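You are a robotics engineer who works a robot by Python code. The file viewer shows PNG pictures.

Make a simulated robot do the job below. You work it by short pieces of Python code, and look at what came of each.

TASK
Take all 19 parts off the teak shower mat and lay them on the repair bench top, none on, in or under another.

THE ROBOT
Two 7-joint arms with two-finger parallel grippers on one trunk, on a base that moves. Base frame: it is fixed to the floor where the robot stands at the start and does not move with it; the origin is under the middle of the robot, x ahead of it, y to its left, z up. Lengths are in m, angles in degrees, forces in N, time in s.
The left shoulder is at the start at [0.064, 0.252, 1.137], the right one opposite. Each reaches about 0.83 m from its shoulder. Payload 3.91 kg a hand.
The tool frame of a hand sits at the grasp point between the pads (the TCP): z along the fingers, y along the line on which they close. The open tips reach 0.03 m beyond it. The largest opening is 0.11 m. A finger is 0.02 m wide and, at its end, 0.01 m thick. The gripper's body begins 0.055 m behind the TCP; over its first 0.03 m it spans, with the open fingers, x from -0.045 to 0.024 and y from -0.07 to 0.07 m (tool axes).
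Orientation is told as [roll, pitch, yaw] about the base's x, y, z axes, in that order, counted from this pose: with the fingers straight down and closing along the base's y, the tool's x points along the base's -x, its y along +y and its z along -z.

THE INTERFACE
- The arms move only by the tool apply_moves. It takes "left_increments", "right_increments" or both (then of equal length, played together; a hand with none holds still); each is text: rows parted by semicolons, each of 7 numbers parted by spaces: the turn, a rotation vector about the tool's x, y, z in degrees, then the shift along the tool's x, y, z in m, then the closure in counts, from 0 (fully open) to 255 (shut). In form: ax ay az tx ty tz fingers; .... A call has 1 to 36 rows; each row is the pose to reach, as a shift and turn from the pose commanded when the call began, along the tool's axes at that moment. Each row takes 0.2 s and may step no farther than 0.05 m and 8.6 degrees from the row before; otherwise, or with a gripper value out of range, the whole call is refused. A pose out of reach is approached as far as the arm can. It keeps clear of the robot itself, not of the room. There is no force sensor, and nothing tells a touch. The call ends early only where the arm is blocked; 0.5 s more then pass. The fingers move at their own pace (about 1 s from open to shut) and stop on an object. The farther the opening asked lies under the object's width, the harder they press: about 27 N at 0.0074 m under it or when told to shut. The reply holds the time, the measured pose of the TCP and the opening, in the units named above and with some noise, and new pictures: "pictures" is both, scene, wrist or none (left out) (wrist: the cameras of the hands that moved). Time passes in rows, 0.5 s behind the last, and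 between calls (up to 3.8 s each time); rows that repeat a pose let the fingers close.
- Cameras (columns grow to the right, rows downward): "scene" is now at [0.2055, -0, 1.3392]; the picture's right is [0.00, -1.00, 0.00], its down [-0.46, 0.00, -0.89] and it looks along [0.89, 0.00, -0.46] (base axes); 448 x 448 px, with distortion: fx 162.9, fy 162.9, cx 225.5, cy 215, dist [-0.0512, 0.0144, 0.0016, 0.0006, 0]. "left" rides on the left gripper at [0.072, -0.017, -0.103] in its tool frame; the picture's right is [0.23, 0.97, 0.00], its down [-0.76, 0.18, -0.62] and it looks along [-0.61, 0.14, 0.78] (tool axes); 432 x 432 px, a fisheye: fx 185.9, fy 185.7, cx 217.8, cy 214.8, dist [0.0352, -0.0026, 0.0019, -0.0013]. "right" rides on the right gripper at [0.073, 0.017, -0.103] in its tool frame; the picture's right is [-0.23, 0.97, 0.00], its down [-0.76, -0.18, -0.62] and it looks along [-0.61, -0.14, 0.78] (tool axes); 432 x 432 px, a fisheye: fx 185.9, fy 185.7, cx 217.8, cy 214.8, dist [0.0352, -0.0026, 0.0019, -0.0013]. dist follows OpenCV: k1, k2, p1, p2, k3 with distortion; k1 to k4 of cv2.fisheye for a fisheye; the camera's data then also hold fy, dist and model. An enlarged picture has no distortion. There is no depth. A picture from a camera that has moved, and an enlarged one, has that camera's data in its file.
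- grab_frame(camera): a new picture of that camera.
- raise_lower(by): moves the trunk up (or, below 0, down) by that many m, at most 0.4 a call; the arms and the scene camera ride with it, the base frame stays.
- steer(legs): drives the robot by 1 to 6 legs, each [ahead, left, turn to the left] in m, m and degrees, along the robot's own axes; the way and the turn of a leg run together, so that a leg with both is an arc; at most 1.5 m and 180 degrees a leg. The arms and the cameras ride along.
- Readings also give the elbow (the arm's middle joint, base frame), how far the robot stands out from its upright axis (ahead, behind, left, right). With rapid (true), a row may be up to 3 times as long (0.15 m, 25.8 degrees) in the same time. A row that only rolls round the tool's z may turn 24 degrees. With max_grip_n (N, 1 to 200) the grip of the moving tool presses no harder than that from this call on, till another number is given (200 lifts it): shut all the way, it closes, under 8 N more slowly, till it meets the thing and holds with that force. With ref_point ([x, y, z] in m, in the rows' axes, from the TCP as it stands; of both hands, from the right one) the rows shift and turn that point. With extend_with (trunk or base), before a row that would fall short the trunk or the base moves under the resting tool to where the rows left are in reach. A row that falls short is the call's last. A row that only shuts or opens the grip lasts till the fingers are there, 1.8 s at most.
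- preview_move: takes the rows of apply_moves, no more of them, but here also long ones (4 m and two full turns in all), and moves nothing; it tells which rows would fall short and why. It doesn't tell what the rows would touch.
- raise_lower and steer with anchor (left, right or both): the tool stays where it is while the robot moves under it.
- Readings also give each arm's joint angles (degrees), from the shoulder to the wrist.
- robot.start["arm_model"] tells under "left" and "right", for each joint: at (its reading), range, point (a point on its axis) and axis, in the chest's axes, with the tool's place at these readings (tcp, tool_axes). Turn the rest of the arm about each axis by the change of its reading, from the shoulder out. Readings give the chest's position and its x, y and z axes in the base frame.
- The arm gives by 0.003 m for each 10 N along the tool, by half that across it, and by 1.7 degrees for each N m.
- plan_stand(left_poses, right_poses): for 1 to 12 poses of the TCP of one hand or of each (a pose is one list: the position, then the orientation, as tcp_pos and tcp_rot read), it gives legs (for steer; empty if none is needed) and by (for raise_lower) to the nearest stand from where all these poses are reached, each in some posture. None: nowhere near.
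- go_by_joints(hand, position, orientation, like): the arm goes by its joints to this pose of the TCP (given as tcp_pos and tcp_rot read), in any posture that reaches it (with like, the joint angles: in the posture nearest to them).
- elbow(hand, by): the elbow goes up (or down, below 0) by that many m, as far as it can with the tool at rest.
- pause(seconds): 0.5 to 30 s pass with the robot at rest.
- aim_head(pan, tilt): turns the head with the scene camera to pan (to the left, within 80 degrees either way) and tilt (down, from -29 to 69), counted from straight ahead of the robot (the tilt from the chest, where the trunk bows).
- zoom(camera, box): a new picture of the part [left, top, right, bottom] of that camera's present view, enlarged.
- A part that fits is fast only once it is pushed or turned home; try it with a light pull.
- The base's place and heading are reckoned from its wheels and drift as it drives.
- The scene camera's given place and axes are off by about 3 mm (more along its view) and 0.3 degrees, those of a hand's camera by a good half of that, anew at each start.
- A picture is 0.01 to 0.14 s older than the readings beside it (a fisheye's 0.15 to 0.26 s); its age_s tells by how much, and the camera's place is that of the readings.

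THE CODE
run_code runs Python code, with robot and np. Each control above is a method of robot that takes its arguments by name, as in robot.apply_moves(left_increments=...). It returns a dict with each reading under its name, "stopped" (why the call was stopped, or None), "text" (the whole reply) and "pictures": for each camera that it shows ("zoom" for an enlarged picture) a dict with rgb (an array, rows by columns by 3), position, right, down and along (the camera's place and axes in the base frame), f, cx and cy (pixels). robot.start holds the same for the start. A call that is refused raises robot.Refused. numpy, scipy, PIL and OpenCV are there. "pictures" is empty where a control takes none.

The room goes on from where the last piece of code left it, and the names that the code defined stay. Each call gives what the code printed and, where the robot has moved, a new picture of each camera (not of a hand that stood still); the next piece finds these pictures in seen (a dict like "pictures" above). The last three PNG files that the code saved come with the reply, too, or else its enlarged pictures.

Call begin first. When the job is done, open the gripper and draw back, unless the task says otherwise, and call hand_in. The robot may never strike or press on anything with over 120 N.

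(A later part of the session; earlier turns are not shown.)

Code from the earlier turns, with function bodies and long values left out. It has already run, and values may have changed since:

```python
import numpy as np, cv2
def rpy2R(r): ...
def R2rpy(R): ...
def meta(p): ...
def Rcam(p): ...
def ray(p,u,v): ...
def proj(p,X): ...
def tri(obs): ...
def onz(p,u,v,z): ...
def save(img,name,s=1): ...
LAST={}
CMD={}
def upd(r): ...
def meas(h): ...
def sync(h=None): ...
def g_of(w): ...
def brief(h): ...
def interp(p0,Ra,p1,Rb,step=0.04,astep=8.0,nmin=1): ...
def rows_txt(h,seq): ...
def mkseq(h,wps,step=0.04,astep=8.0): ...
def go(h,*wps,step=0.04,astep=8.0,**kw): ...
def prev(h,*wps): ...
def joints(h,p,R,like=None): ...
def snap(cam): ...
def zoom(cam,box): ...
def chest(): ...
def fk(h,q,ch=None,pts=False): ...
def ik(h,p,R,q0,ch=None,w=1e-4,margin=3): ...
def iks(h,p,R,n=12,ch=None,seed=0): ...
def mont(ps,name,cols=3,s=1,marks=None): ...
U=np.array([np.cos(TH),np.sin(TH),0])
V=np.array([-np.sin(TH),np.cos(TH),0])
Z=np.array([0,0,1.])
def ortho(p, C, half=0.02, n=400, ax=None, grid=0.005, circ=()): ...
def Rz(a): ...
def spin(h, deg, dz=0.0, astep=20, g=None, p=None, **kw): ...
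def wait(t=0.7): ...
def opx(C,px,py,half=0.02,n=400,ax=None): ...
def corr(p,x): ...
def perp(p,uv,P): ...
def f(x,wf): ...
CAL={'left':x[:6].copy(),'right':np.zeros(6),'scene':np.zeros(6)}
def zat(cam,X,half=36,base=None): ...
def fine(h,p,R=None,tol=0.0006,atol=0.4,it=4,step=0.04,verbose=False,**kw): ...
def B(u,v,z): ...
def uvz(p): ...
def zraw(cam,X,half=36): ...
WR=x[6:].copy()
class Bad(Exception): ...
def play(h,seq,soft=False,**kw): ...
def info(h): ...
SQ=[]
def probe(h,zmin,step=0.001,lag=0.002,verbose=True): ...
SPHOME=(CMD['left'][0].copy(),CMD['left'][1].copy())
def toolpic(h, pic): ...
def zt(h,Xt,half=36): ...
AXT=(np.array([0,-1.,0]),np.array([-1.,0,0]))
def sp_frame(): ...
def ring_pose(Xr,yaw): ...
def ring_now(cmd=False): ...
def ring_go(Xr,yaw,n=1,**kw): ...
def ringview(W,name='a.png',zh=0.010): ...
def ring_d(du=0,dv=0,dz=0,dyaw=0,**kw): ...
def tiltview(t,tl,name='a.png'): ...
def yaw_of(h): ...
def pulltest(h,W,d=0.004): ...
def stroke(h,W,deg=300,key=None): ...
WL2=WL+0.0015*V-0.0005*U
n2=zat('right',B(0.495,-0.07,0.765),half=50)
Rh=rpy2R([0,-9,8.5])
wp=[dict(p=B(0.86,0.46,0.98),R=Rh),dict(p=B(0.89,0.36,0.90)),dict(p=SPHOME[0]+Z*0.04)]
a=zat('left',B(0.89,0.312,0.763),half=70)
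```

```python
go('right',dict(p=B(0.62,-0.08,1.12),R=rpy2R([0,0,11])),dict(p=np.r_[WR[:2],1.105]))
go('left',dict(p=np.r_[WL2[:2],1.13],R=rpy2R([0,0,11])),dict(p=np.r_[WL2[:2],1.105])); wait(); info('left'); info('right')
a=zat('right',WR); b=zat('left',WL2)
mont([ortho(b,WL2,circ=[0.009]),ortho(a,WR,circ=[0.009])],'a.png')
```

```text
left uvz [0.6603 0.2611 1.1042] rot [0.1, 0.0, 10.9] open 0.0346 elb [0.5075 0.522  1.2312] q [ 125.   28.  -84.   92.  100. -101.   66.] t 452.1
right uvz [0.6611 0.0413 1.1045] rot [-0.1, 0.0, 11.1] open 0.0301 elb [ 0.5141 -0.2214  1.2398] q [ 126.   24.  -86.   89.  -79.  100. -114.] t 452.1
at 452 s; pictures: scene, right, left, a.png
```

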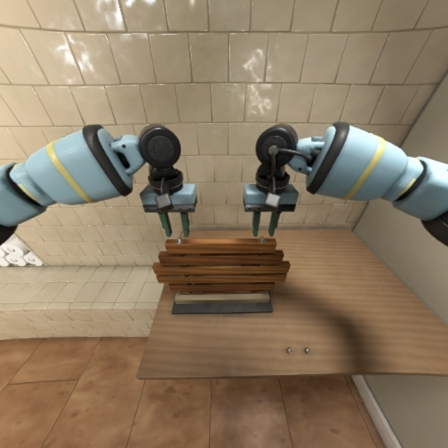

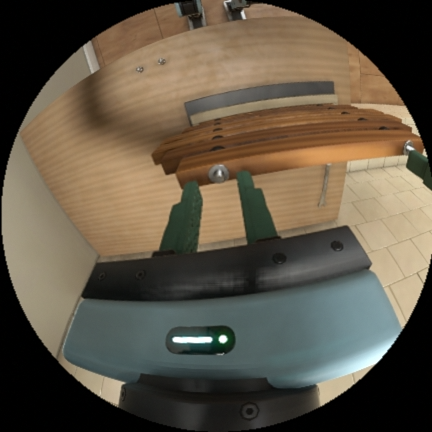

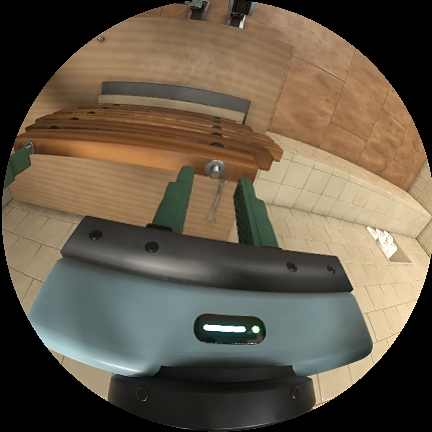

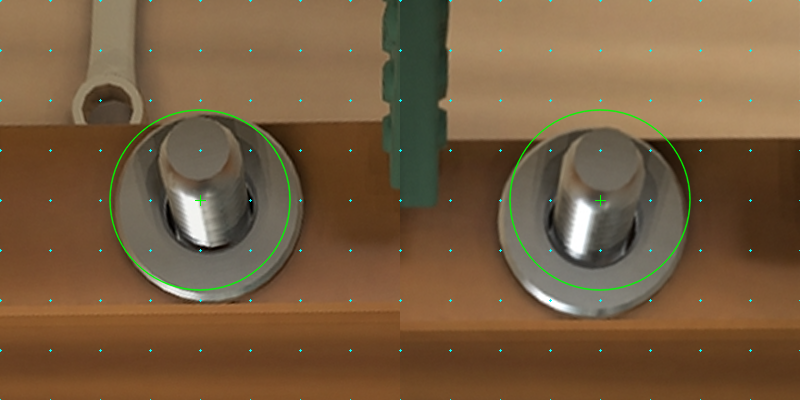

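```python
WL3=opx(WL2,210,206); WR3=opx(WR,192,220); print(uvz(WL3),uvz(WR3))
go('left',dict(p=B(0.64,0.36,1.13)))
sync('right'); go('right',dict(p=np.r_[WR3[:2],1.090],R=rpy2R([0,0,11]),g=g_of(0.028)),dict(),step=0.008)
log=probe('right',1.078,lag=0.0018); info('right'); print(uvz(CMD['right'][0]))
wait(0.5); a=zat('right',WR3); s=zat('scene',WR3,half=16)
mont([a,ortho(a,WR3-Z*0.001,circ=[0.009],half=0.025,n=432),s],'a.png')
```

```text
[0.6585 0.2611 1.0547] [0.6594 0.0429 1.0542]
[(1.089, 1.0897), (1.088, 1.0883), (1.087, 1.0879), (1.086, 1.0856), (1.085, 1.0854), (1.084, 1.084), (1.083, 1.0823), (1.082, 1.0822), (1.081, 1.082), (1.08, 1.082), (1.079, 1.0819)]
right uvz [0.6611 0.0441 1.0819] rot [0.1, -0.2, 11.2] open 0.0278 elb [ 0.5141 -0.2236  1.2277] q [ 124.   25.  -86.   91.  -81.   98. -113.] t 459.2
[0.6594 0.0429 1.079 ]
at 460 s; pictures: scene, right, left, a.png
```

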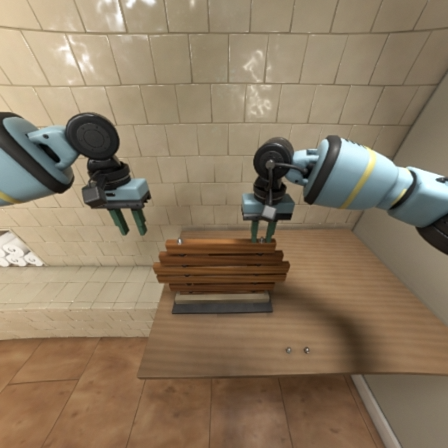

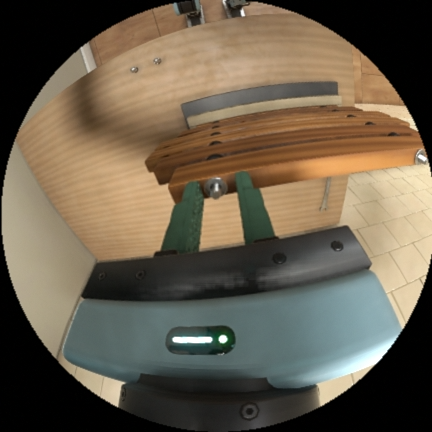

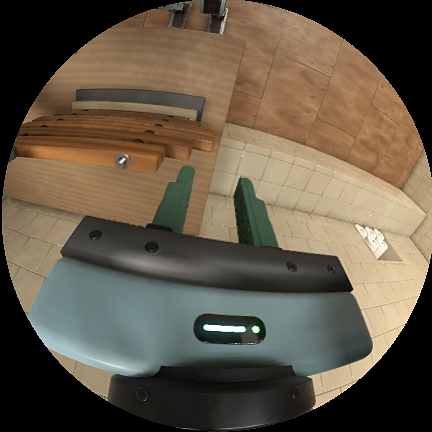

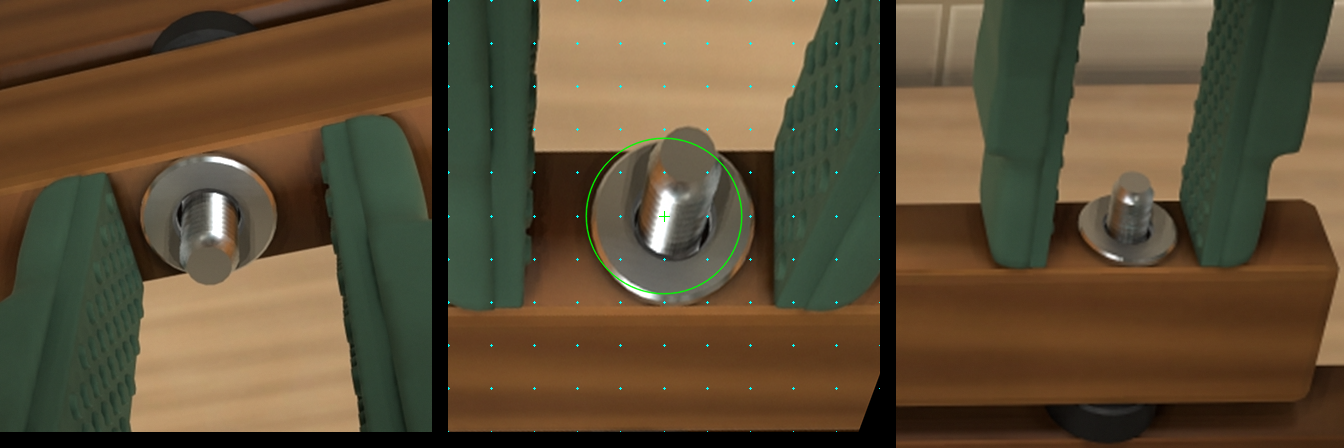

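```python
go('right',dict(d=Z*0.005)); go('right',dict(d=-V*0.0026)); go('right',dict(d=-Z*0.003,n=2),dict()); wait(0.5); info('right')
a0=zat('right',WR3)
go('right',dict(g=255),max_grip_n=8); wait(1.0); info('right')
a1=zat('right',WR3)
go('right',dict(d=Z*0.005,n=3)); wait(0.5); info('right')
a2=zat('right',WR3); s=zat('scene',WR3,half=16)
mont([a0,a1,a2,s],'a.png',cols=2)
```

```text
right uvz [0.6603 0.0424 1.0816] rot [0.0, -0.1, 11.2] open 0.0278 elb [ 0.5137 -0.2268  1.226 ] q [ 124.   25.  -86.   91.  -80.   98. -114.] t 462.2
right uvz [0.6606 0.0424 1.0816] rot [0.0, -0.1, 11.2] open 0.0184 elb [ 0.5137 -0.2268  1.226 ] q [ 124.   25.  -86.   91.  -81.   98. -114.] t 464.4
right uvz [0.6621 0.0415 1.0865] rot [0.0, -0.1, 11.2] open 0.0184 elb [ 0.5125 -0.2225  1.2286] q [ 124.   25.  -86.   91.  -80.   98. -114.] t 465.8
at 466 s; pictures: scene, right, a.png
```

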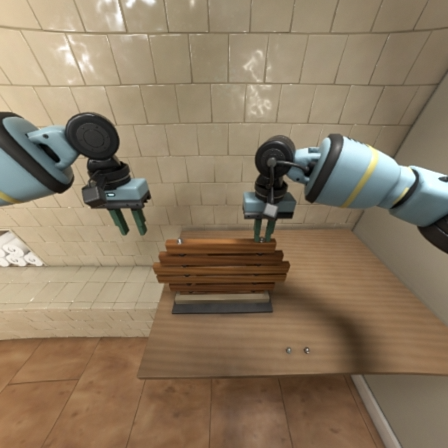

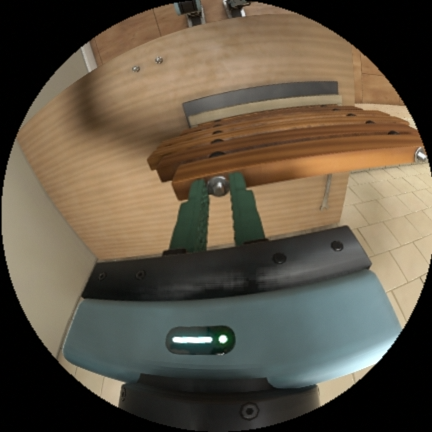

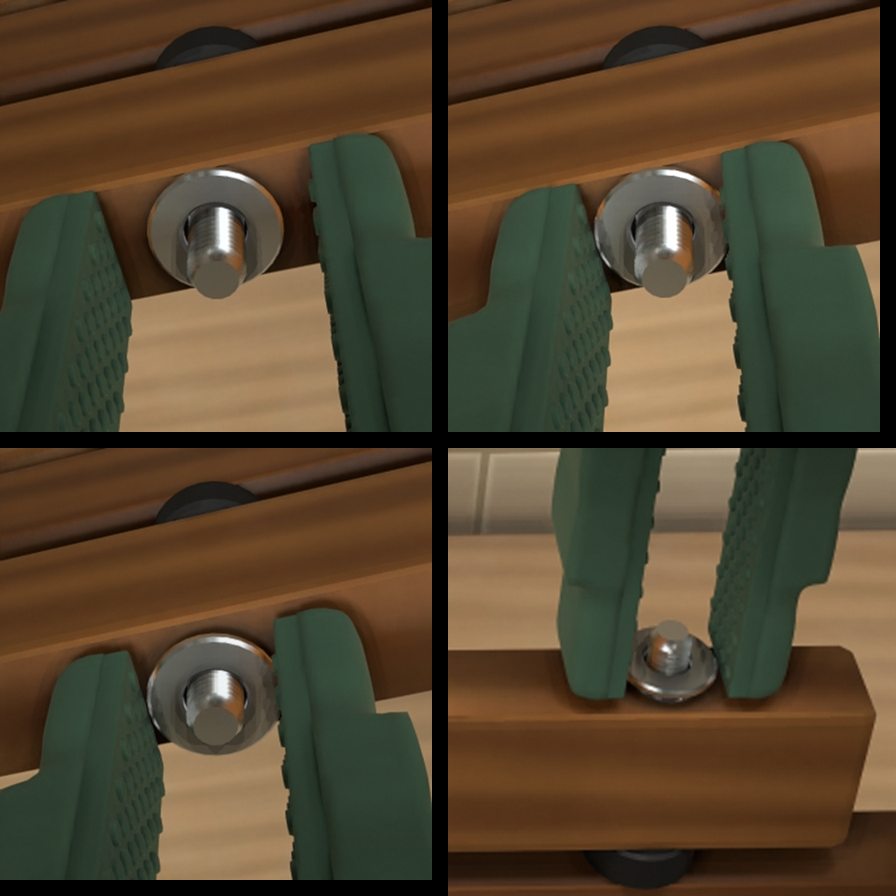

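```python
go('right',dict(d=Z*0.016),step=0.002); wait(0.5); info('right')
a0=zat('right',meas('right')[0]-Z*0.03)
def held(h,lo,hi):
    o=LAST[h+'_opening']
    if not lo<o<hi: raise Bad('opening %s'%o)
held('right',0.017,0.020)
T=B(0.495,0.01,0)
go('right',dict(p=B(0.54,0.02,1.09)),dict(p=B(0.51,0.01,0.95)),dict(p=T+Z*0.82),step=0.02); held('right',0.017,0.020); wait(0.5); sync('right')
go('right',dict(p=T+Z*0.796,R=rpy2R([0,0,11])),dict(),step=0.008)
log=probe('right',0.786,lag=0.0015); info('right')
a1=zat('right',T+Z*0.762); mont([a0,a1],'a.png')
```

```text
right uvz [0.6619 0.0417 1.1014] rot [0.0, -0.1, 11.2] open 0.0184 elb [ 0.5117 -0.2226  1.2392] q [ 125.   25.  -85.   90.  -79.  100. -114.] t 468.4
[(0.795, 0.7944), (0.794, 0.7939), (0.793, 0.7925), (0.792, 0.7927), (0.791, 0.791), (0.79, 0.7884), (0.789, 0.7884), (0.788, 0.7884), (0.787, 0.7884)]
right uvz [0.4969 0.0093 0.7884] rot [0.0, -0.1, 10.7] open 0.018 elb [ 0.472  -0.2804  1.0707] q [  96.   36. -107.  121. -118.   75.  -89.] t 478.4
at 478 s; pictures: scene, right, a.png
```

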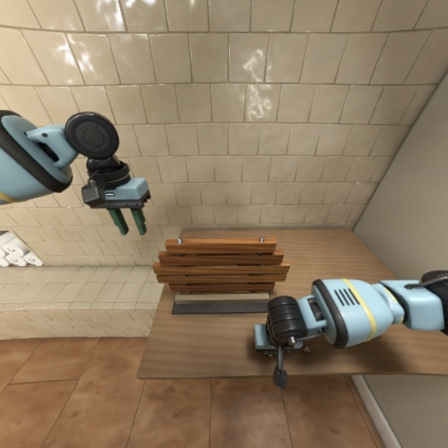

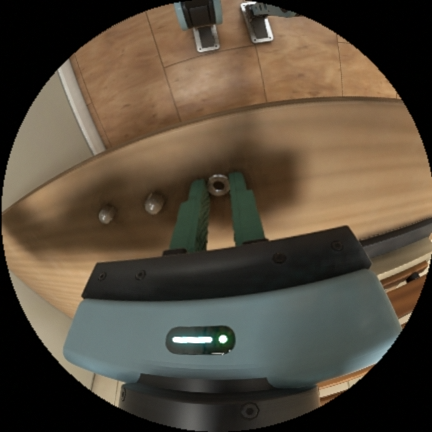

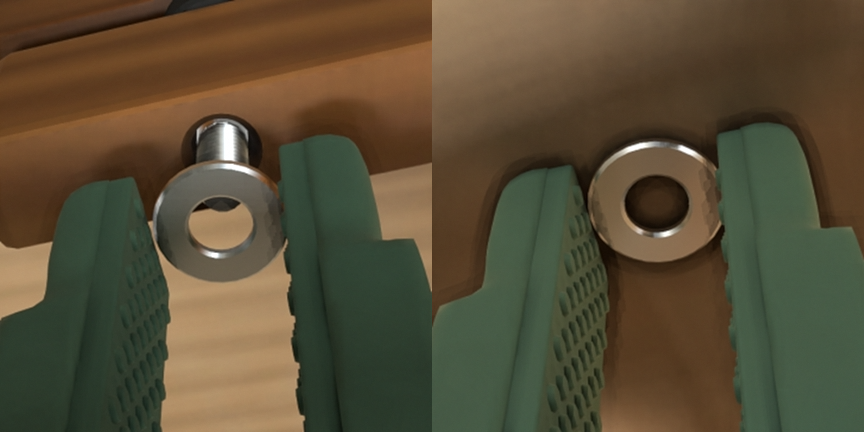

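```python
go('right',dict(d=Z*0.002)); go('right',dict(g=g_of(0.03)),dict(),dict()); go('right',dict(d=Z*0.04),step=0.012); wait(0.5)
n=zat('right',T+Z*0.762,half=50)
go('right',dict(p=B(0.53,-0.10,0.93)),dict(p=B(0.58,-0.16,1.09)))
sync('left'); go('left',dict(p=np.r_[WL3[:2],1.115],R=rpy2R([0,0,11]),g=g_of(0.028)),dict(p=np.r_[WL3[:2],1.088],step=0.008),dict())
wait(0.5); a=zat('left',WL3); info('left')
def handview(h,W,zt_=0.03):
    t,w=zt(h,np.array([0,0,zt_])); Rt=Rcam(w)@Rcam(t).T; pt=w['position']-Rt@t['position']
    return t,w,pt,Rt
t,w,pt,Rt=handview('left',WL3); print(uvz(pt))
mont([n,ortho(w,np.r_[pt[:2],1.0537],circ=[0.009],half=0.025,n=432)],'a.png')
```

```text
left uvz [0.6591 0.2608 1.0856] rot [-0.4, 0.1, 11.0] open 0.0285 elb [0.5054 0.5248 1.2384] q [125.  29. -88.  93. 101. -96.  66.] t 486.3
[0.6596 0.2607 1.0866]
at 486 s; pictures: scene, right, left, a.png
```

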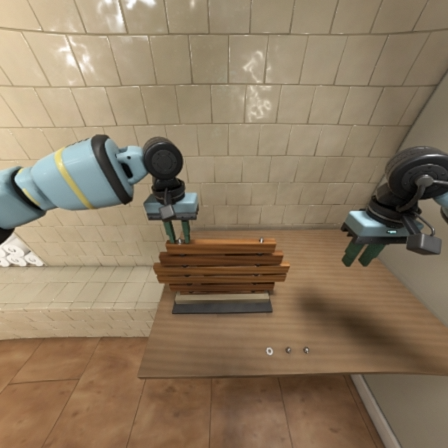

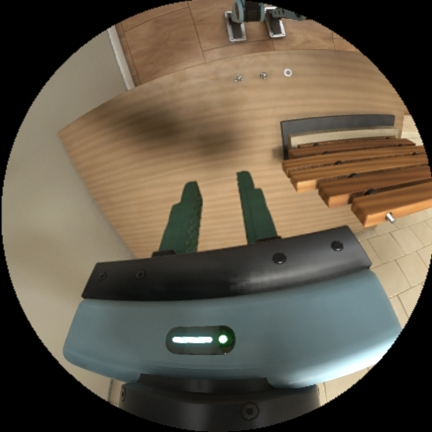

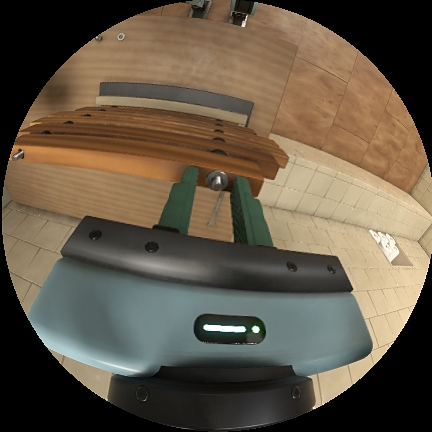

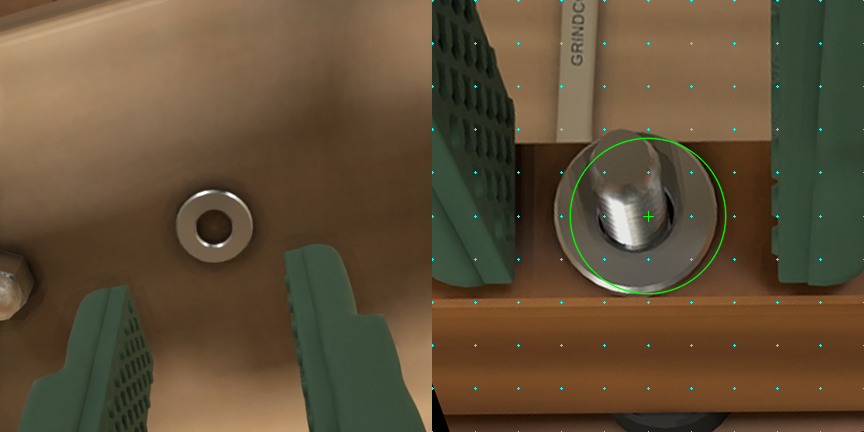

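```python
go('left',dict(d=0.0014*V+0.0005*U,R=rpy2R([0.3,0,11])))
log=probe('left',1.078,lag=0.0018); info('left')
zc,zm=log[-1]; off=np.median([a-b for a,b in log[:2]])
go('left',dict(d=Z*max(0,(zm+off-0.001-zc))),dict()); wait(0.5); print(uvz(CMD['left'][0])); info('left')
a0=zat('left',WL3)
go('left',dict(g=255),max_grip_n=8); wait(1.0); info('left')
a1=zat('left',WL3)
go('left',dict(d=Z*0.005,n=3)); wait(0.5); info('left')
a2=zat('left',WL3); s=zat('scene',WL3,half=16)
mont([a0,a1,a2,s],'a.png',cols=2)
```

```text
[(1.087, 1.0859), (1.086, 1.0859), (1.085, 1.0846), (1.084, 1.0837), (1.083, 1.0832), (1.082, 1.0831), (1.081, 1.0829)]
left uvz [0.6594 0.2618 1.0829] rot [0.1, 0.0, 11.0] open 0.0284 elb [0.5059 0.5233 1.2374] q [125.  29. -89.  93. 101. -96.  66.] t 489.5
[0.659  0.2625 1.0825]
left uvz [0.6592 0.2617 1.0831] rot [0.2, 0.1, 11.0] open 0.0288 elb [0.5077 0.5253 1.2347] q [125.  29. -89.  93. 101. -96.  66.] t 490.5
left uvz [0.6591 0.2616 1.0832] rot [0.2, 0.0, 11.0] open 0.0184 elb [0.5077 0.5253 1.2347] q [125.  29. -89.  93. 101. -96.  66.] t 492.7
left uvz [0.6587 0.261  1.0881] rot [0.2, 0.0, 11.0] open 0.0183 elb [0.5072 0.5269 1.2364] q [125.  28. -88.  93. 101. -97.  66.] t 494.2
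at 494 s; pictures: scene, left, a.png
```

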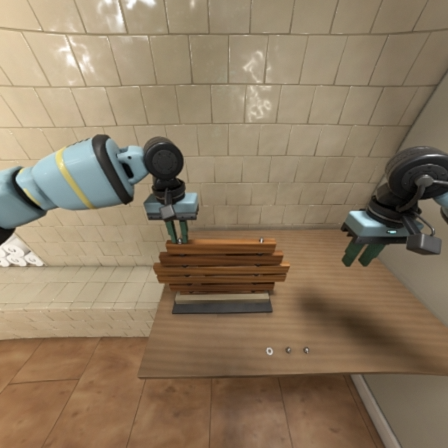

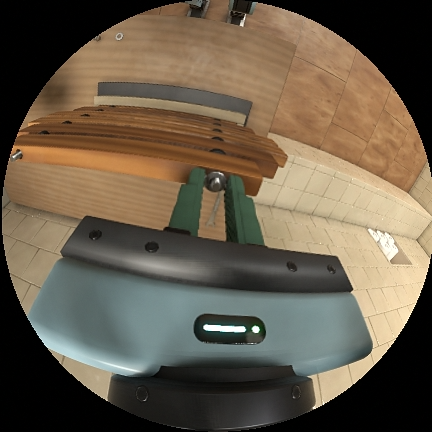

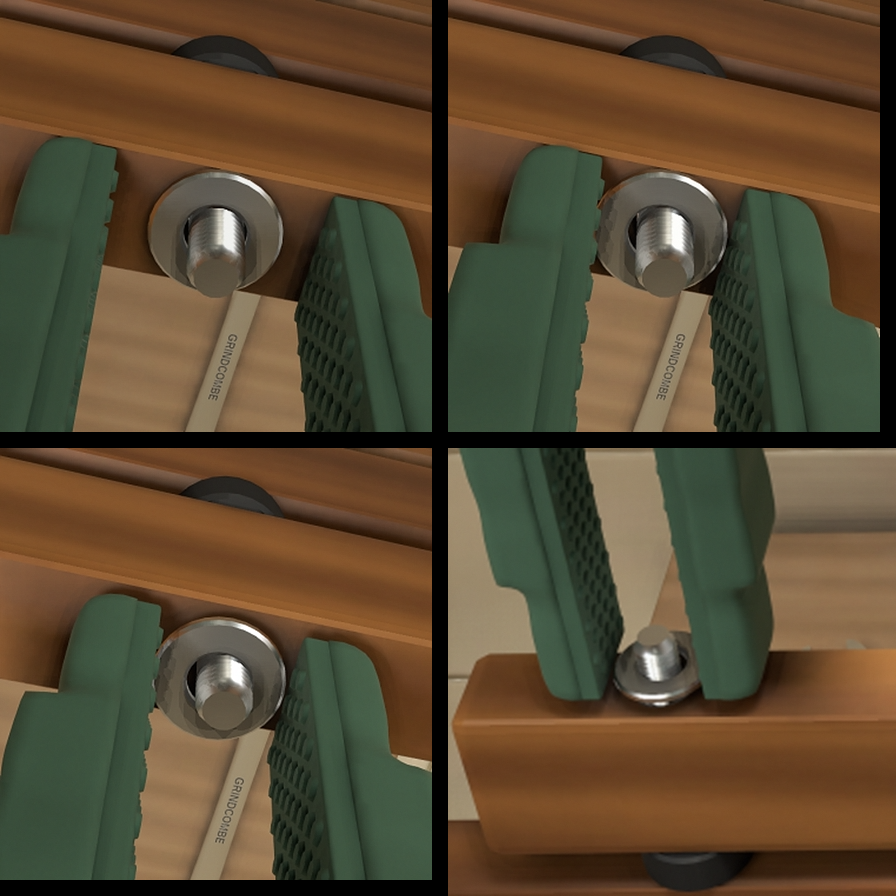

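```python
go('left',dict(d=Z*0.016),step=0.002); wait(0.5); held('left',0.017,0.020)
a0=zat('left',meas('left')[0]-Z*0.03)
T=B(0.495,0.28,0)
go('left',dict(p=B(0.54,0.27,1.09)),dict(p=B(0.51,0.28,0.95)),dict(p=T+Z*0.82),step=0.02); held('left',0.017,0.020); wait(0.5); sync('left')
go('left',dict(p=T+Z*0.796,R=rpy2R([0,0,11])),dict(),step=0.008)
log=probe('left',0.786,lag=0.0015); info('left')
a1=zat('left',T+Z*0.762)
go('left',dict(d=Z*0.001)); go('left',dict(g=g_of(0.03)),dict(),dict()); go('left',dict(d=Z*0.04),step=0.012); wait(0.5)
n=zat('left',T+Z*0.762,half=50); mont([a0,a1,n],'a.png')
```

```text
Traceback (most recent call last):
  File "code78", line 1, in <module>
    go('left',dict(d=Z*0.016),step=0.002); wait(0.5); held('left',0.017,0.020)
                                                      ~~~~^^^^^^^^^^^^^^^^^^^^
  File "code75", line 5, in held
    if not lo<o<hi: raise Bad('opening %s'%o)
                    ^^^^^^^^^^^^^^^^^^^^^^^^^
Bad: opening 0.0
at 497 s; pictures: scene, left
```

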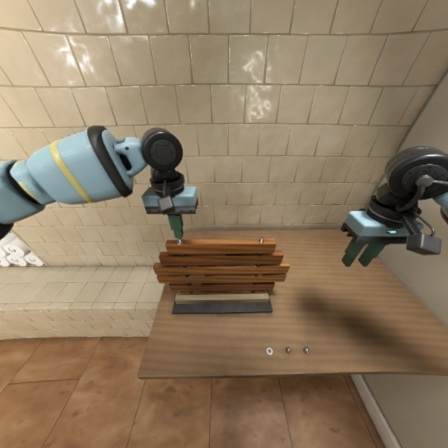

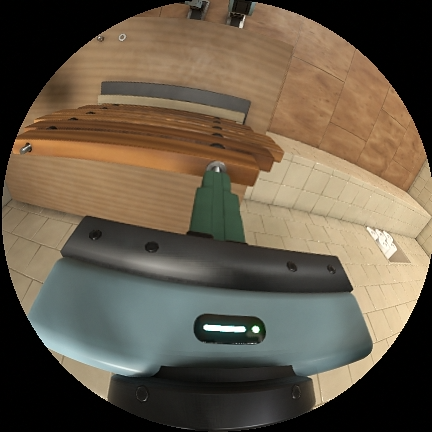

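```python
go('left',dict(d=Z*0.005)); go('left',dict(g=g_of(0.028))); wait(0.7); info('left')
a=zat('left',WL3); s=zat('scene',WL3,half=16); mont([a,s],'a.png')
```

```text
left uvz [0.6595 0.2618 1.1083] rot [0.3, 0.1, 11.1] open 0.0281 elb [0.5061 0.5248 1.2445] q [127.  28. -87.  92. 102. -99.  65.] t 498.6
at 499 s; pictures: scene, left, a.png
```

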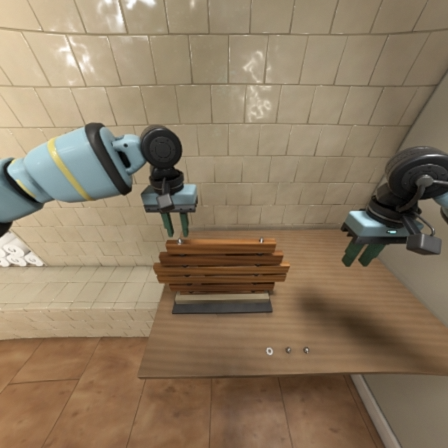

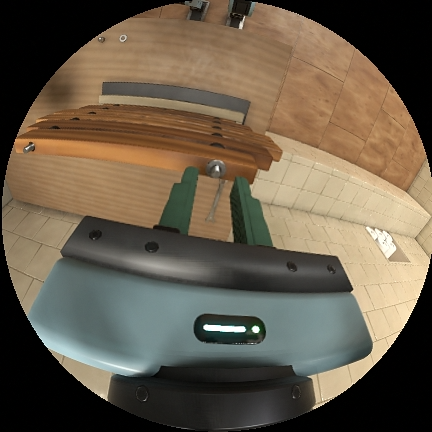

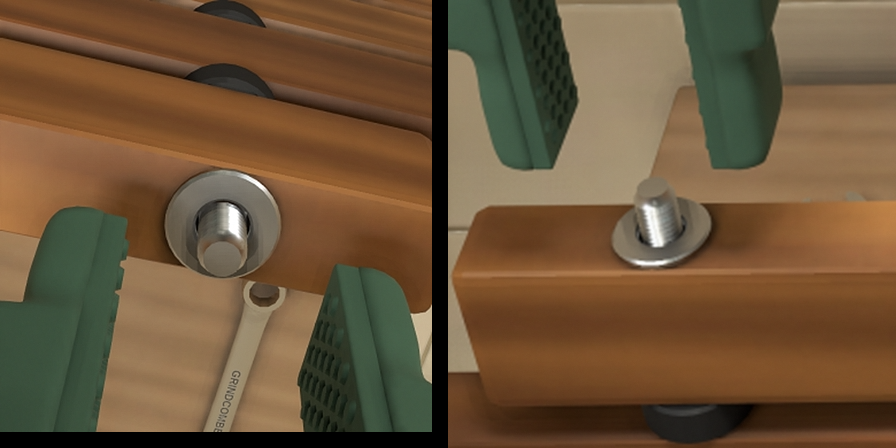

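```python
go('left',dict(p=np.r_[(WL3+0.0022*V+0.0005*U)[:2],1.0865],R=rpy2R([0.2,0,11])),dict(),step=0.006); wait(0.5)
t,w,pt,Rt=handview('left',WL3); print(uvz(pt)); info('left')
zw=pt[2]-1.0542
mont([ortho(toolpic('left',a2),np.array([0,0,0.0287]),half=0.015,n=432,ax=AXT,circ=[0.0047,0.0092]),ortho(t,np.array([0,0,zw]),half=0.015,n=432,ax=AXT,circ=[0.0047,0.0092]),ortho(t,np.array([0,0,zw-0.011]),half=0.015,n=432,ax=AXT,circ=[0.003])],'a.png')
```

```text
[0.6581 0.2625 1.0864]
left uvz [0.6595 0.2613 1.0863] rot [0.3, 0.1, 11.1] open 0.0281 elb [0.5055 0.5267 1.2347] q [125.  28. -88.  93. 100. -97.  66.] t 500.3
at 500 s; pictures: scene, left, a.png
```

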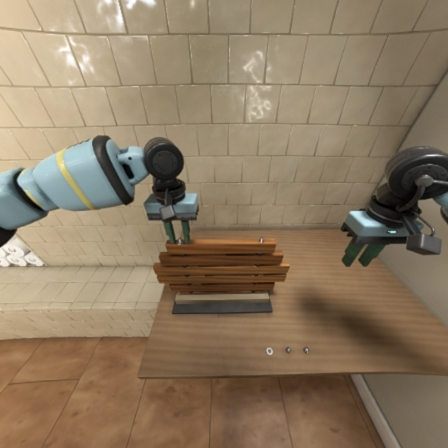

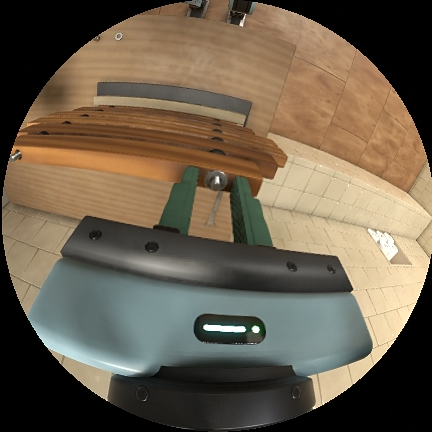

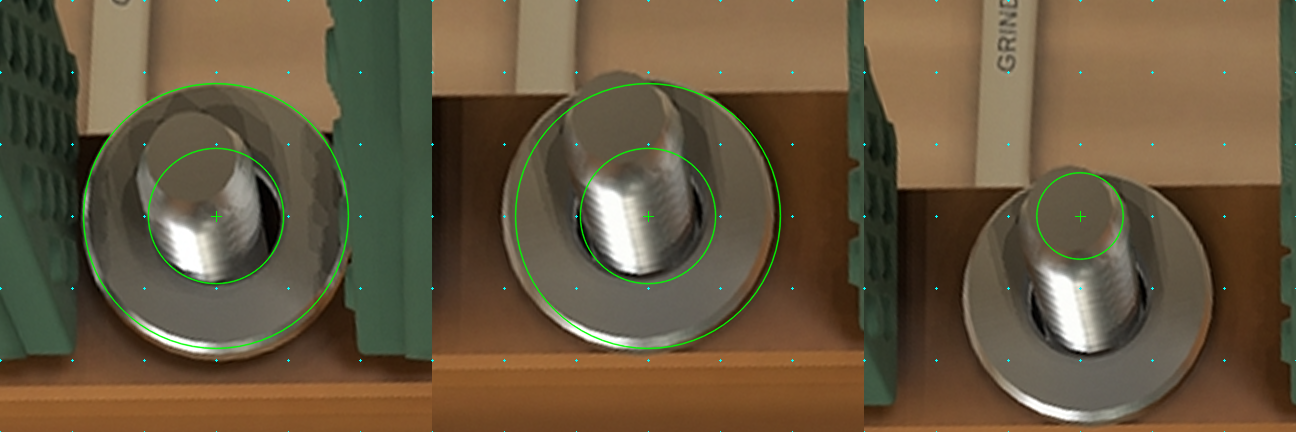

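```python
go('left',dict(d=0.0009*V))
log=probe('left',1.078,lag=0.002); wait(0.5); info('left'); print(uvz(CMD['left'][0]))
t,w,pt,Rt=handview('left',WL3)
mont([ortho(t,np.array([0,0,0.0284]),half=0.015,n=432,ax=AXT,circ=[0.0047,0.0092]),zat('scene',WL3,half=16)],'a.png')
```

```text
[(1.0855, 1.0859), (1.0845, 1.0838), (1.0835, 1.084), (1.0825, 1.0827), (1.0815, 1.0826), (1.0805, 1.0825), (1.0795, 1.0823)]
left uvz [0.6607 0.2633 1.0823] rot [0.1, 0.0, 11.1] open 0.0276 elb [0.5058 0.5286 1.2306] q [124.  29. -88.  93. 100. -97.  66.] t 504.0
[0.659  0.2642 1.0795]
at 504 s; pictures: scene, left, a.png
```

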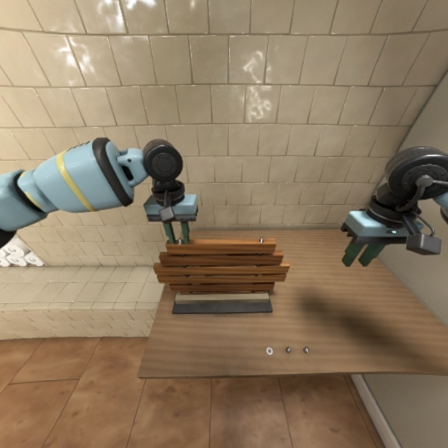

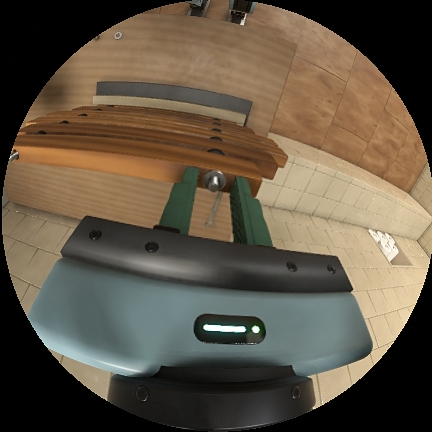

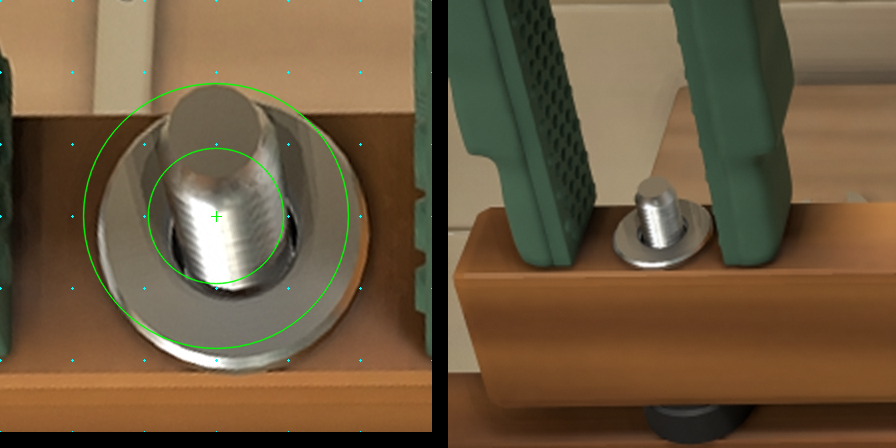

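```python
def washer_off(h):
    t,w,pt,Rt=handview(h,None)
    o=ortho(t,np.array([0,0,0.0284]),half=0.015,n=432,ax=AXT,grid=0)['rgb']
    hsv=cv2.cvtColor(o,cv2.COLOR_RGB2HSV); r=o[...,0].astype(float); g=o[...,1].astype(float); b=o[...,2].astype(float)
    m=((b/(r+1))>0.62)&(r>=g-2)
    m=cv2.morphologyEx(m.astype(np.uint8),cv2.MORPH_CLOSE,np.ones((5,5),np.uint8)); m=cv2.morphologyEx(m,cv2.MORPH_OPEN,np.ones((7,7),np.uint8))
    rows=range(190,270); L=[];Rr=[]
    for y in rows:
        x=np.where(m[y,40:392])[0]+40
        if len(x): L.append(x.min()); Rr.append(x.max())
    cx=np.median((np.array(L)+np.array(Rr))/2)
    return (215.5-cx)/14.4, ortho(t,np.array([0,0,0.0284]),half=0.015,n=432,ax=AXT,circ=[0.0047,0.0092])
go('left',dict(d=Z*0.0022)); go('left',dict(d=-0.001*V-0.0006*U),dict()); wait(0.5)
dv,im=washer_off('left'); print(dv); ims=[im]
for k in range(3):
    if abs(dv)<0.35: break
    go('left',dict(d=0.0007*dv*V),dict()); wait(0.5); dv,im=washer_off('left'); print(dv); ims.append(im)
info('left'); print(uvz(CMD['left'][0])); mont(ims,'a.png')
```

```text
-0.7638888888888888
-0.24305555555555555
left uvz [0.6606 0.2619 1.0827] rot [0.0, -0.1, 11.2] open 0.0275 elb [0.5049 0.5245 1.2312] q [124.  29. -88.  94. 100. -97.  66.] t 506.6
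[0.6584 0.2627 1.0817]
at 507 s; pictures: scene, a.png
```

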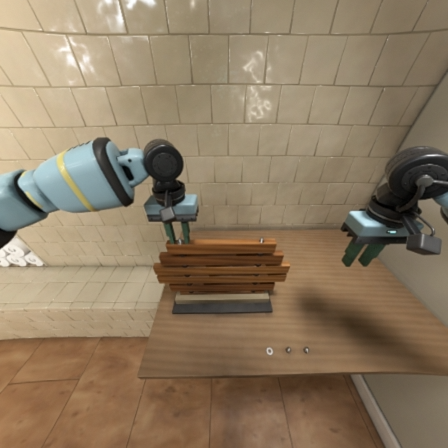

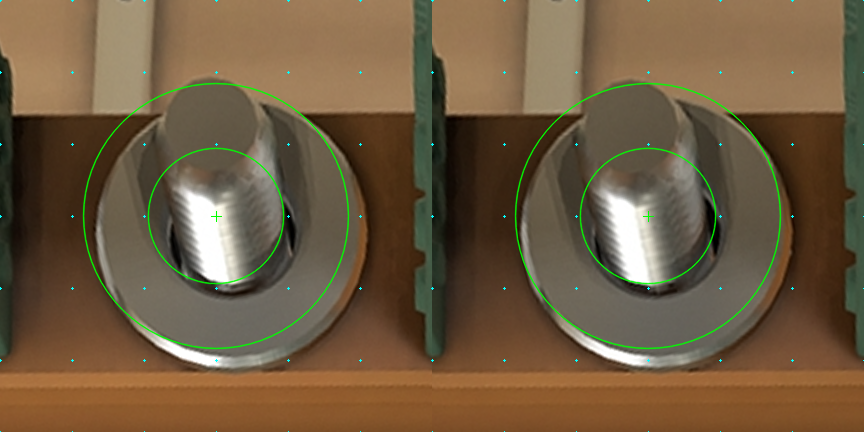

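```python
go('left',dict(d=0.0005*U-0.0007*Z))
go('left',dict(g=255),max_grip_n=12); wait(0.7); info('left')
t0,w,pt,Rt=handview('left',None)
go('left',dict(d=Z*0.018),step=0.006); info('left'); wait(0.5); info('left')
t1,w,pt,Rt=handview('left',None)
mont([ortho(t0,np.array([0,0,0.0284]),half=0.015,n=432,ax=AXT,circ=[0.0047,0.0092]),ortho(t1,np.array([0,0,0.0284]),half=0.015,n=432,ax=AXT,circ=[0.0047,0.0092]),zat('scene',WL3+Z*0.01,half=16)],'a.png')
```

```text
left uvz [0.6588 0.2613 1.0822] rot [-0.2, -0.1, 11.2] open 0.0183 elb [0.5076 0.529  1.2314] q [124.  29. -88.  93. 100. -97.  66.] t 508.7
left uvz [0.6597 0.2615 1.0973] rot [-0.2, 0.0, 11.2] open 0.0183 elb [0.5039 0.5253 1.237 ] q [125.  28. -87.  92. 101. -98.  66.] t 509.6
left uvz [0.6597 0.2617 1.0971] rot [-0.2, 0.0, 11.2] open 0.0183 elb [0.5039 0.5253 1.237 ] q [125.  28. -87.  92. 101. -98.  66.] t 510.1
at 510 s; pictures: scene, left, a.png
```

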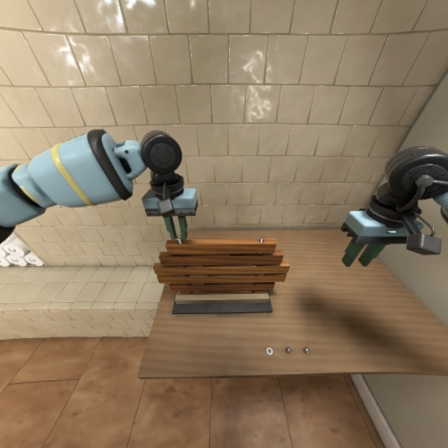

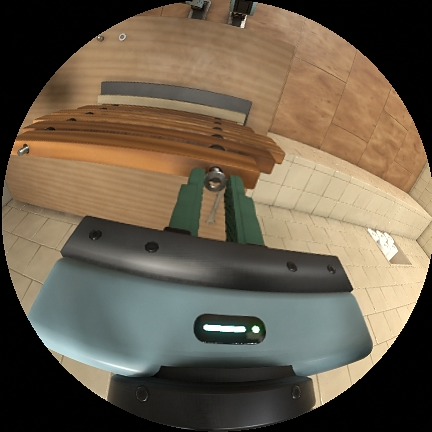

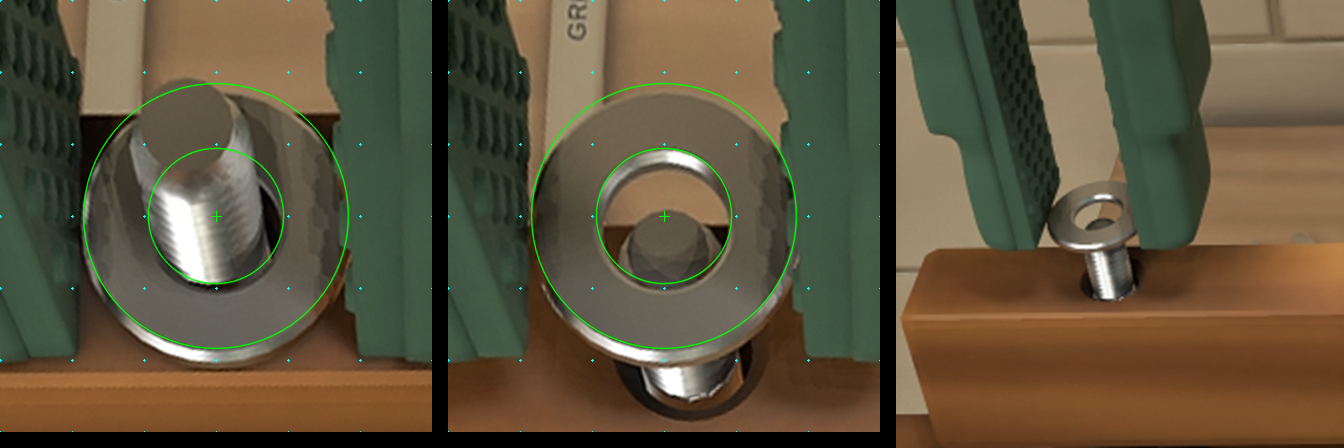

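```python
go('left',dict(d=Z*0.008))
T=B(0.50,0.28,0)
go('left',dict(p=B(0.55,0.27,1.10)),dict(p=B(0.53,0.28,0.95)),dict(p=T+Z*0.81),step=0.03); held('left',0.017,0.020); sync('left')
go('left',dict(p=T+Z*0.795,R=rpy2R([0,0,11])),dict(),step=0.008)
log=probe('left',0.786,lag=0.0015); info('left')
a1=zat('left',T+Z*0.762)
go('left',dict(d=Z*0.001)); go('left',dict(g=g_of(0.03)),dict(),dict()); go('left',dict(d=Z*0.04),step=0.012); wait(0.5)
n=zat('left',T+Z*0.762,half=50); mont([a1,n],'a.png')
```

```text
[(0.794, 0.7959), (0.793, 0.7945), (0.792, 0.7936), (0.791, 0.7929), (0.79, 0.7921), (0.789, 0.7902), (0.788, 0.7901), (0.787, 0.79), (0.786, 0.79)]
left uvz [0.5017 0.2795 0.79  ] rot [0.1, 0.0, 10.7] open 0.0182 elb [0.4703 0.5691 1.0829] q [  96.   37. -108.  120.   63.  -74.   90.] t 519.0
at 522 s; pictures: scene, left, a.png
```

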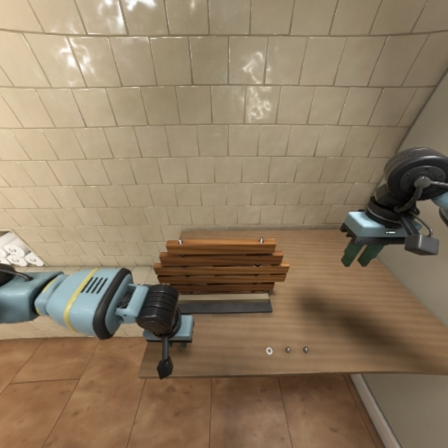

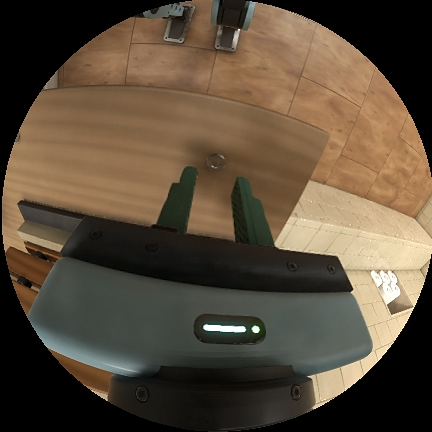

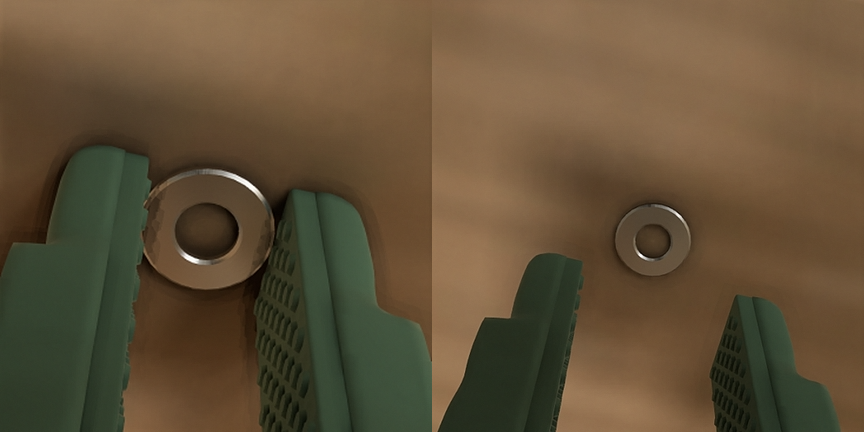

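```python
R45=rpy2R([0,-45,11])
wp=[dict(p=B(0.52,0.30,0.90)),dict(p=B(0.575,0.26,0.95),R=R45,g=g_of(0.07))]
print(prev('left',*wp)); go('left',*wp); wait(); info('left')
b=snap('left'); z=zat('left',B(0.65,0.26,0.92),half=110,base=b)
FR=z
sc=zoom('scene',[140,215,300,375])
mont([ortho(z,B(0.6495,0.262,0.92),half=0.15,n=900,grid=0.01,ax=(-V,Z))],'a.png')
mont([ortho(corr(b,CAL['left']),B(0.6495,0.152,0.92),half=0.225,n=900,grid=0.05,ax=(-V,Z))],'b.png')
```

```text
every row is in reach
left uvz [0.5768 0.2582 0.9512] rot [0.2, -44.6, 11.0] open 0.0703 elb [0.4989 0.5561 1.1486] q [ 110.   34. -107.  138.   32.  -94.  108.] t 524.7
at 525 s; pictures: scene, left, a.png, b.png
```

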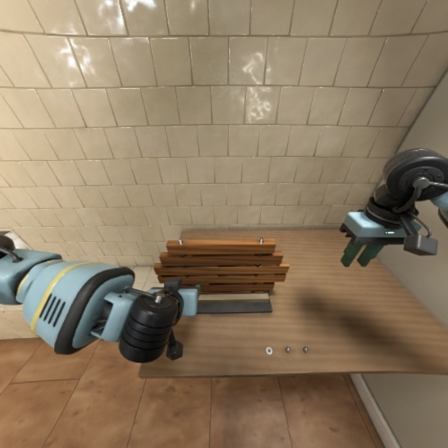

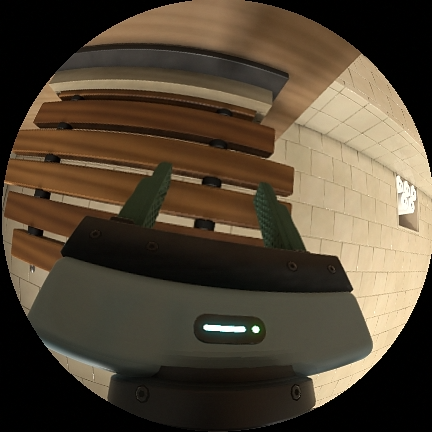

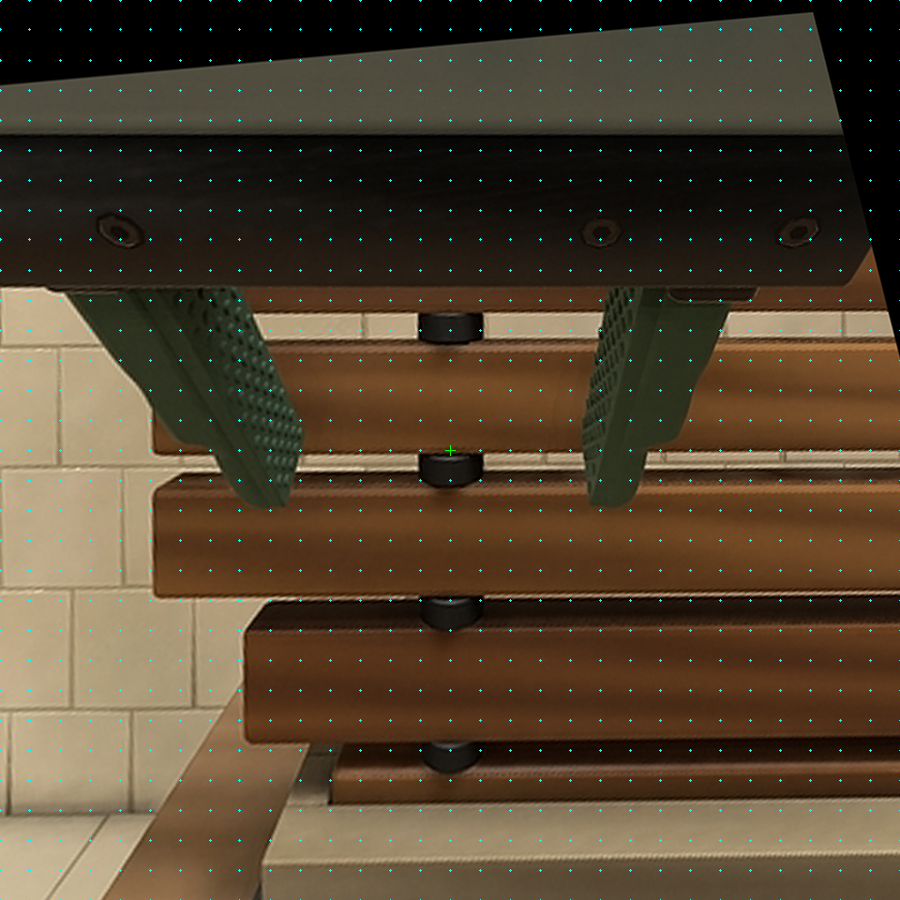

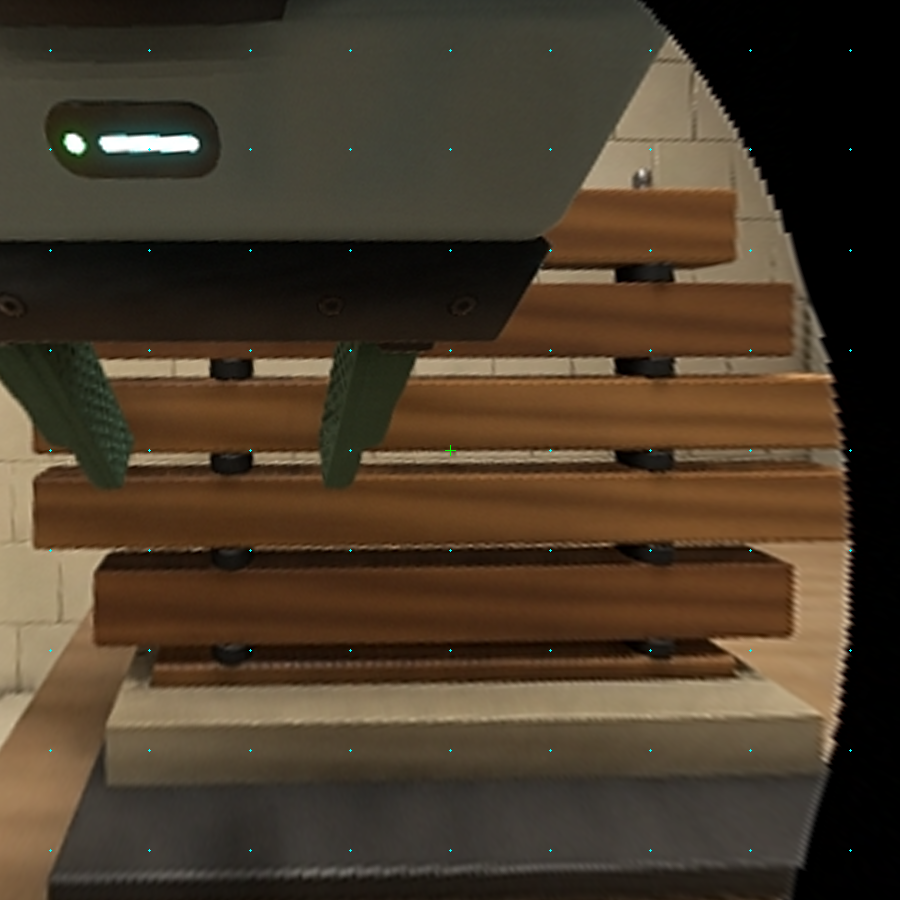

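```python
RL=B(0.6595,0.2622,0); RR=B(0.6605,0.0422,0); MID=(RL+RR)/2
TOP=[1.052-0.048*i for i in range(6)]
LPARK=dict(p=B(0.56,0.42,0.97),R=rpy2R([0,-45,0]))
go('left',LPARK); info('left')
sync('right')
RS=rpy2R([0,0,-79+0.3])
go('right',dict(p=B(0.63,-0.05,1.13),g=g_of(0.05)),dict(p=MID+Z*1.125,R=RS),max_grip_n=200); go('right',dict(p=MID+Z*1.095),dict(),step=0.015); wait(); info('right')
t,w,pt,Rt=handview('right',None); b=corr(snap('right'),CAL['right'])
s=zat('scene',meas('right')[0]+Z*0.12,half=60)
mont([ortho(b,np.r_[pt[:2],1.052],half=0.15,n=600,grid=0.01),ortho(s,meas('right')[0]+Z*0.1,half=0.15,n=600,grid=0.01,ax=(-V,Z))],'a.png')
print(uvz(pt))
```

```text
!! None ['left hand out of reach, approached as far as the arm can: row 3 (row 3: joint 4 at its end (1 is at the shoulder); short by 0.033 m and 2.0 degrees)']
left t 525.7 pos [0.5036, 0.4267, 0.9577] rot [0.3, -44.6, 6.3] open 0.0703 q [113.0, 50.9, -110.1, 143.8, 28.5, -82.1, 98.3] elb [0.3099, 0.7041, 1.1642] stop None
Traceback (most recent call last):
  File "code86", line 4, in <module>
    go('left',LPARK); info('left')
    ~~^^^^^^^^^^^^^^
  File "code29", line 12, in play
    if r.get('bad') and not soft: brief(h); raise Bad(h)
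                                            ^^^^^^^^^^^^
Bad: left
at 526 s; pictures: scene, left
```

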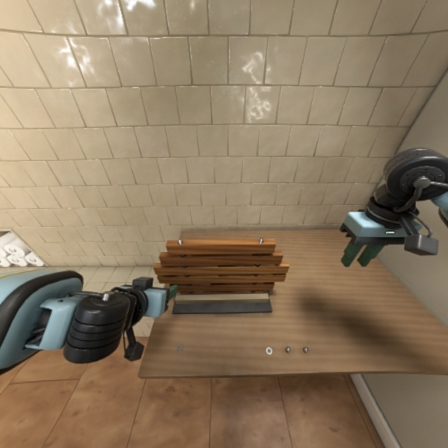

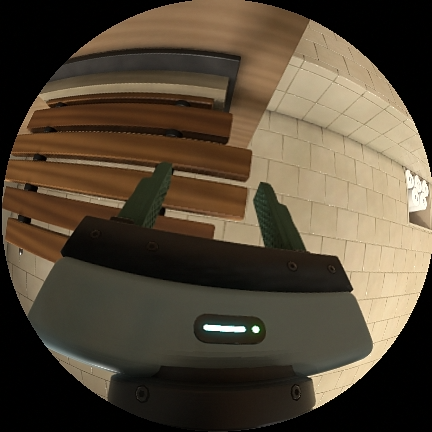

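```python
LPARK=dict(p=B(0.61,0.50,0.92),R=rpy2R([0,-40,-5]))
wp=[dict(p=B(0.585,0.38,0.92),R=rpy2R([0,-40,5])),dict(p=B(0.59,0.46,0.92)),LPARK]
print(prev('left',*wp)); go('left',*wp); info('left')
sync('right')
RS=rpy2R([0,0,-79+0.3])
go('right',dict(p=B(0.63,-0.05,1.13),g=g_of(0.05)),dict(p=MID+Z*1.125,R=RS),max_grip_n=200); go('right',dict(p=MID+Z*1.095),dict(),step=0.015); wait(); info('right')
t,w,pt,Rt=handview('right',None); b=corr(snap('right'),CAL['right'])
s=zat('scene',meas('right')[0]+Z*0.12,half=60)
mont([ortho(b,np.r_[pt[:2],1.052],half=0.15,n=600,grid=0.01),ortho(s,meas('right')[0]+Z*0.1,half=0.15,n=600,grid=0.01,ax=(-V,Z))],'a.png')
print(uvz(pt))
```

```text
every row is in reach
left uvz [0.607  0.5004 0.9199] rot [0.0, -40.4, -5.2] open 0.0703 elb [0.2683 0.7234 1.1669] q [ 115.   84. -115.  128.   46.  -40.   48.] t 527.6
right uvz [0.6623 0.1526 1.0951] rot [0.0, 0.2, -78.6] open 0.0502 elb [ 0.5221 -0.1249  1.2735] q [129.   7. -96.  77. -73.  90. -22.] t 532.8
[0.6632 0.1528 1.0956]
at 533 s; pictures: scene, right, left, a.png
```

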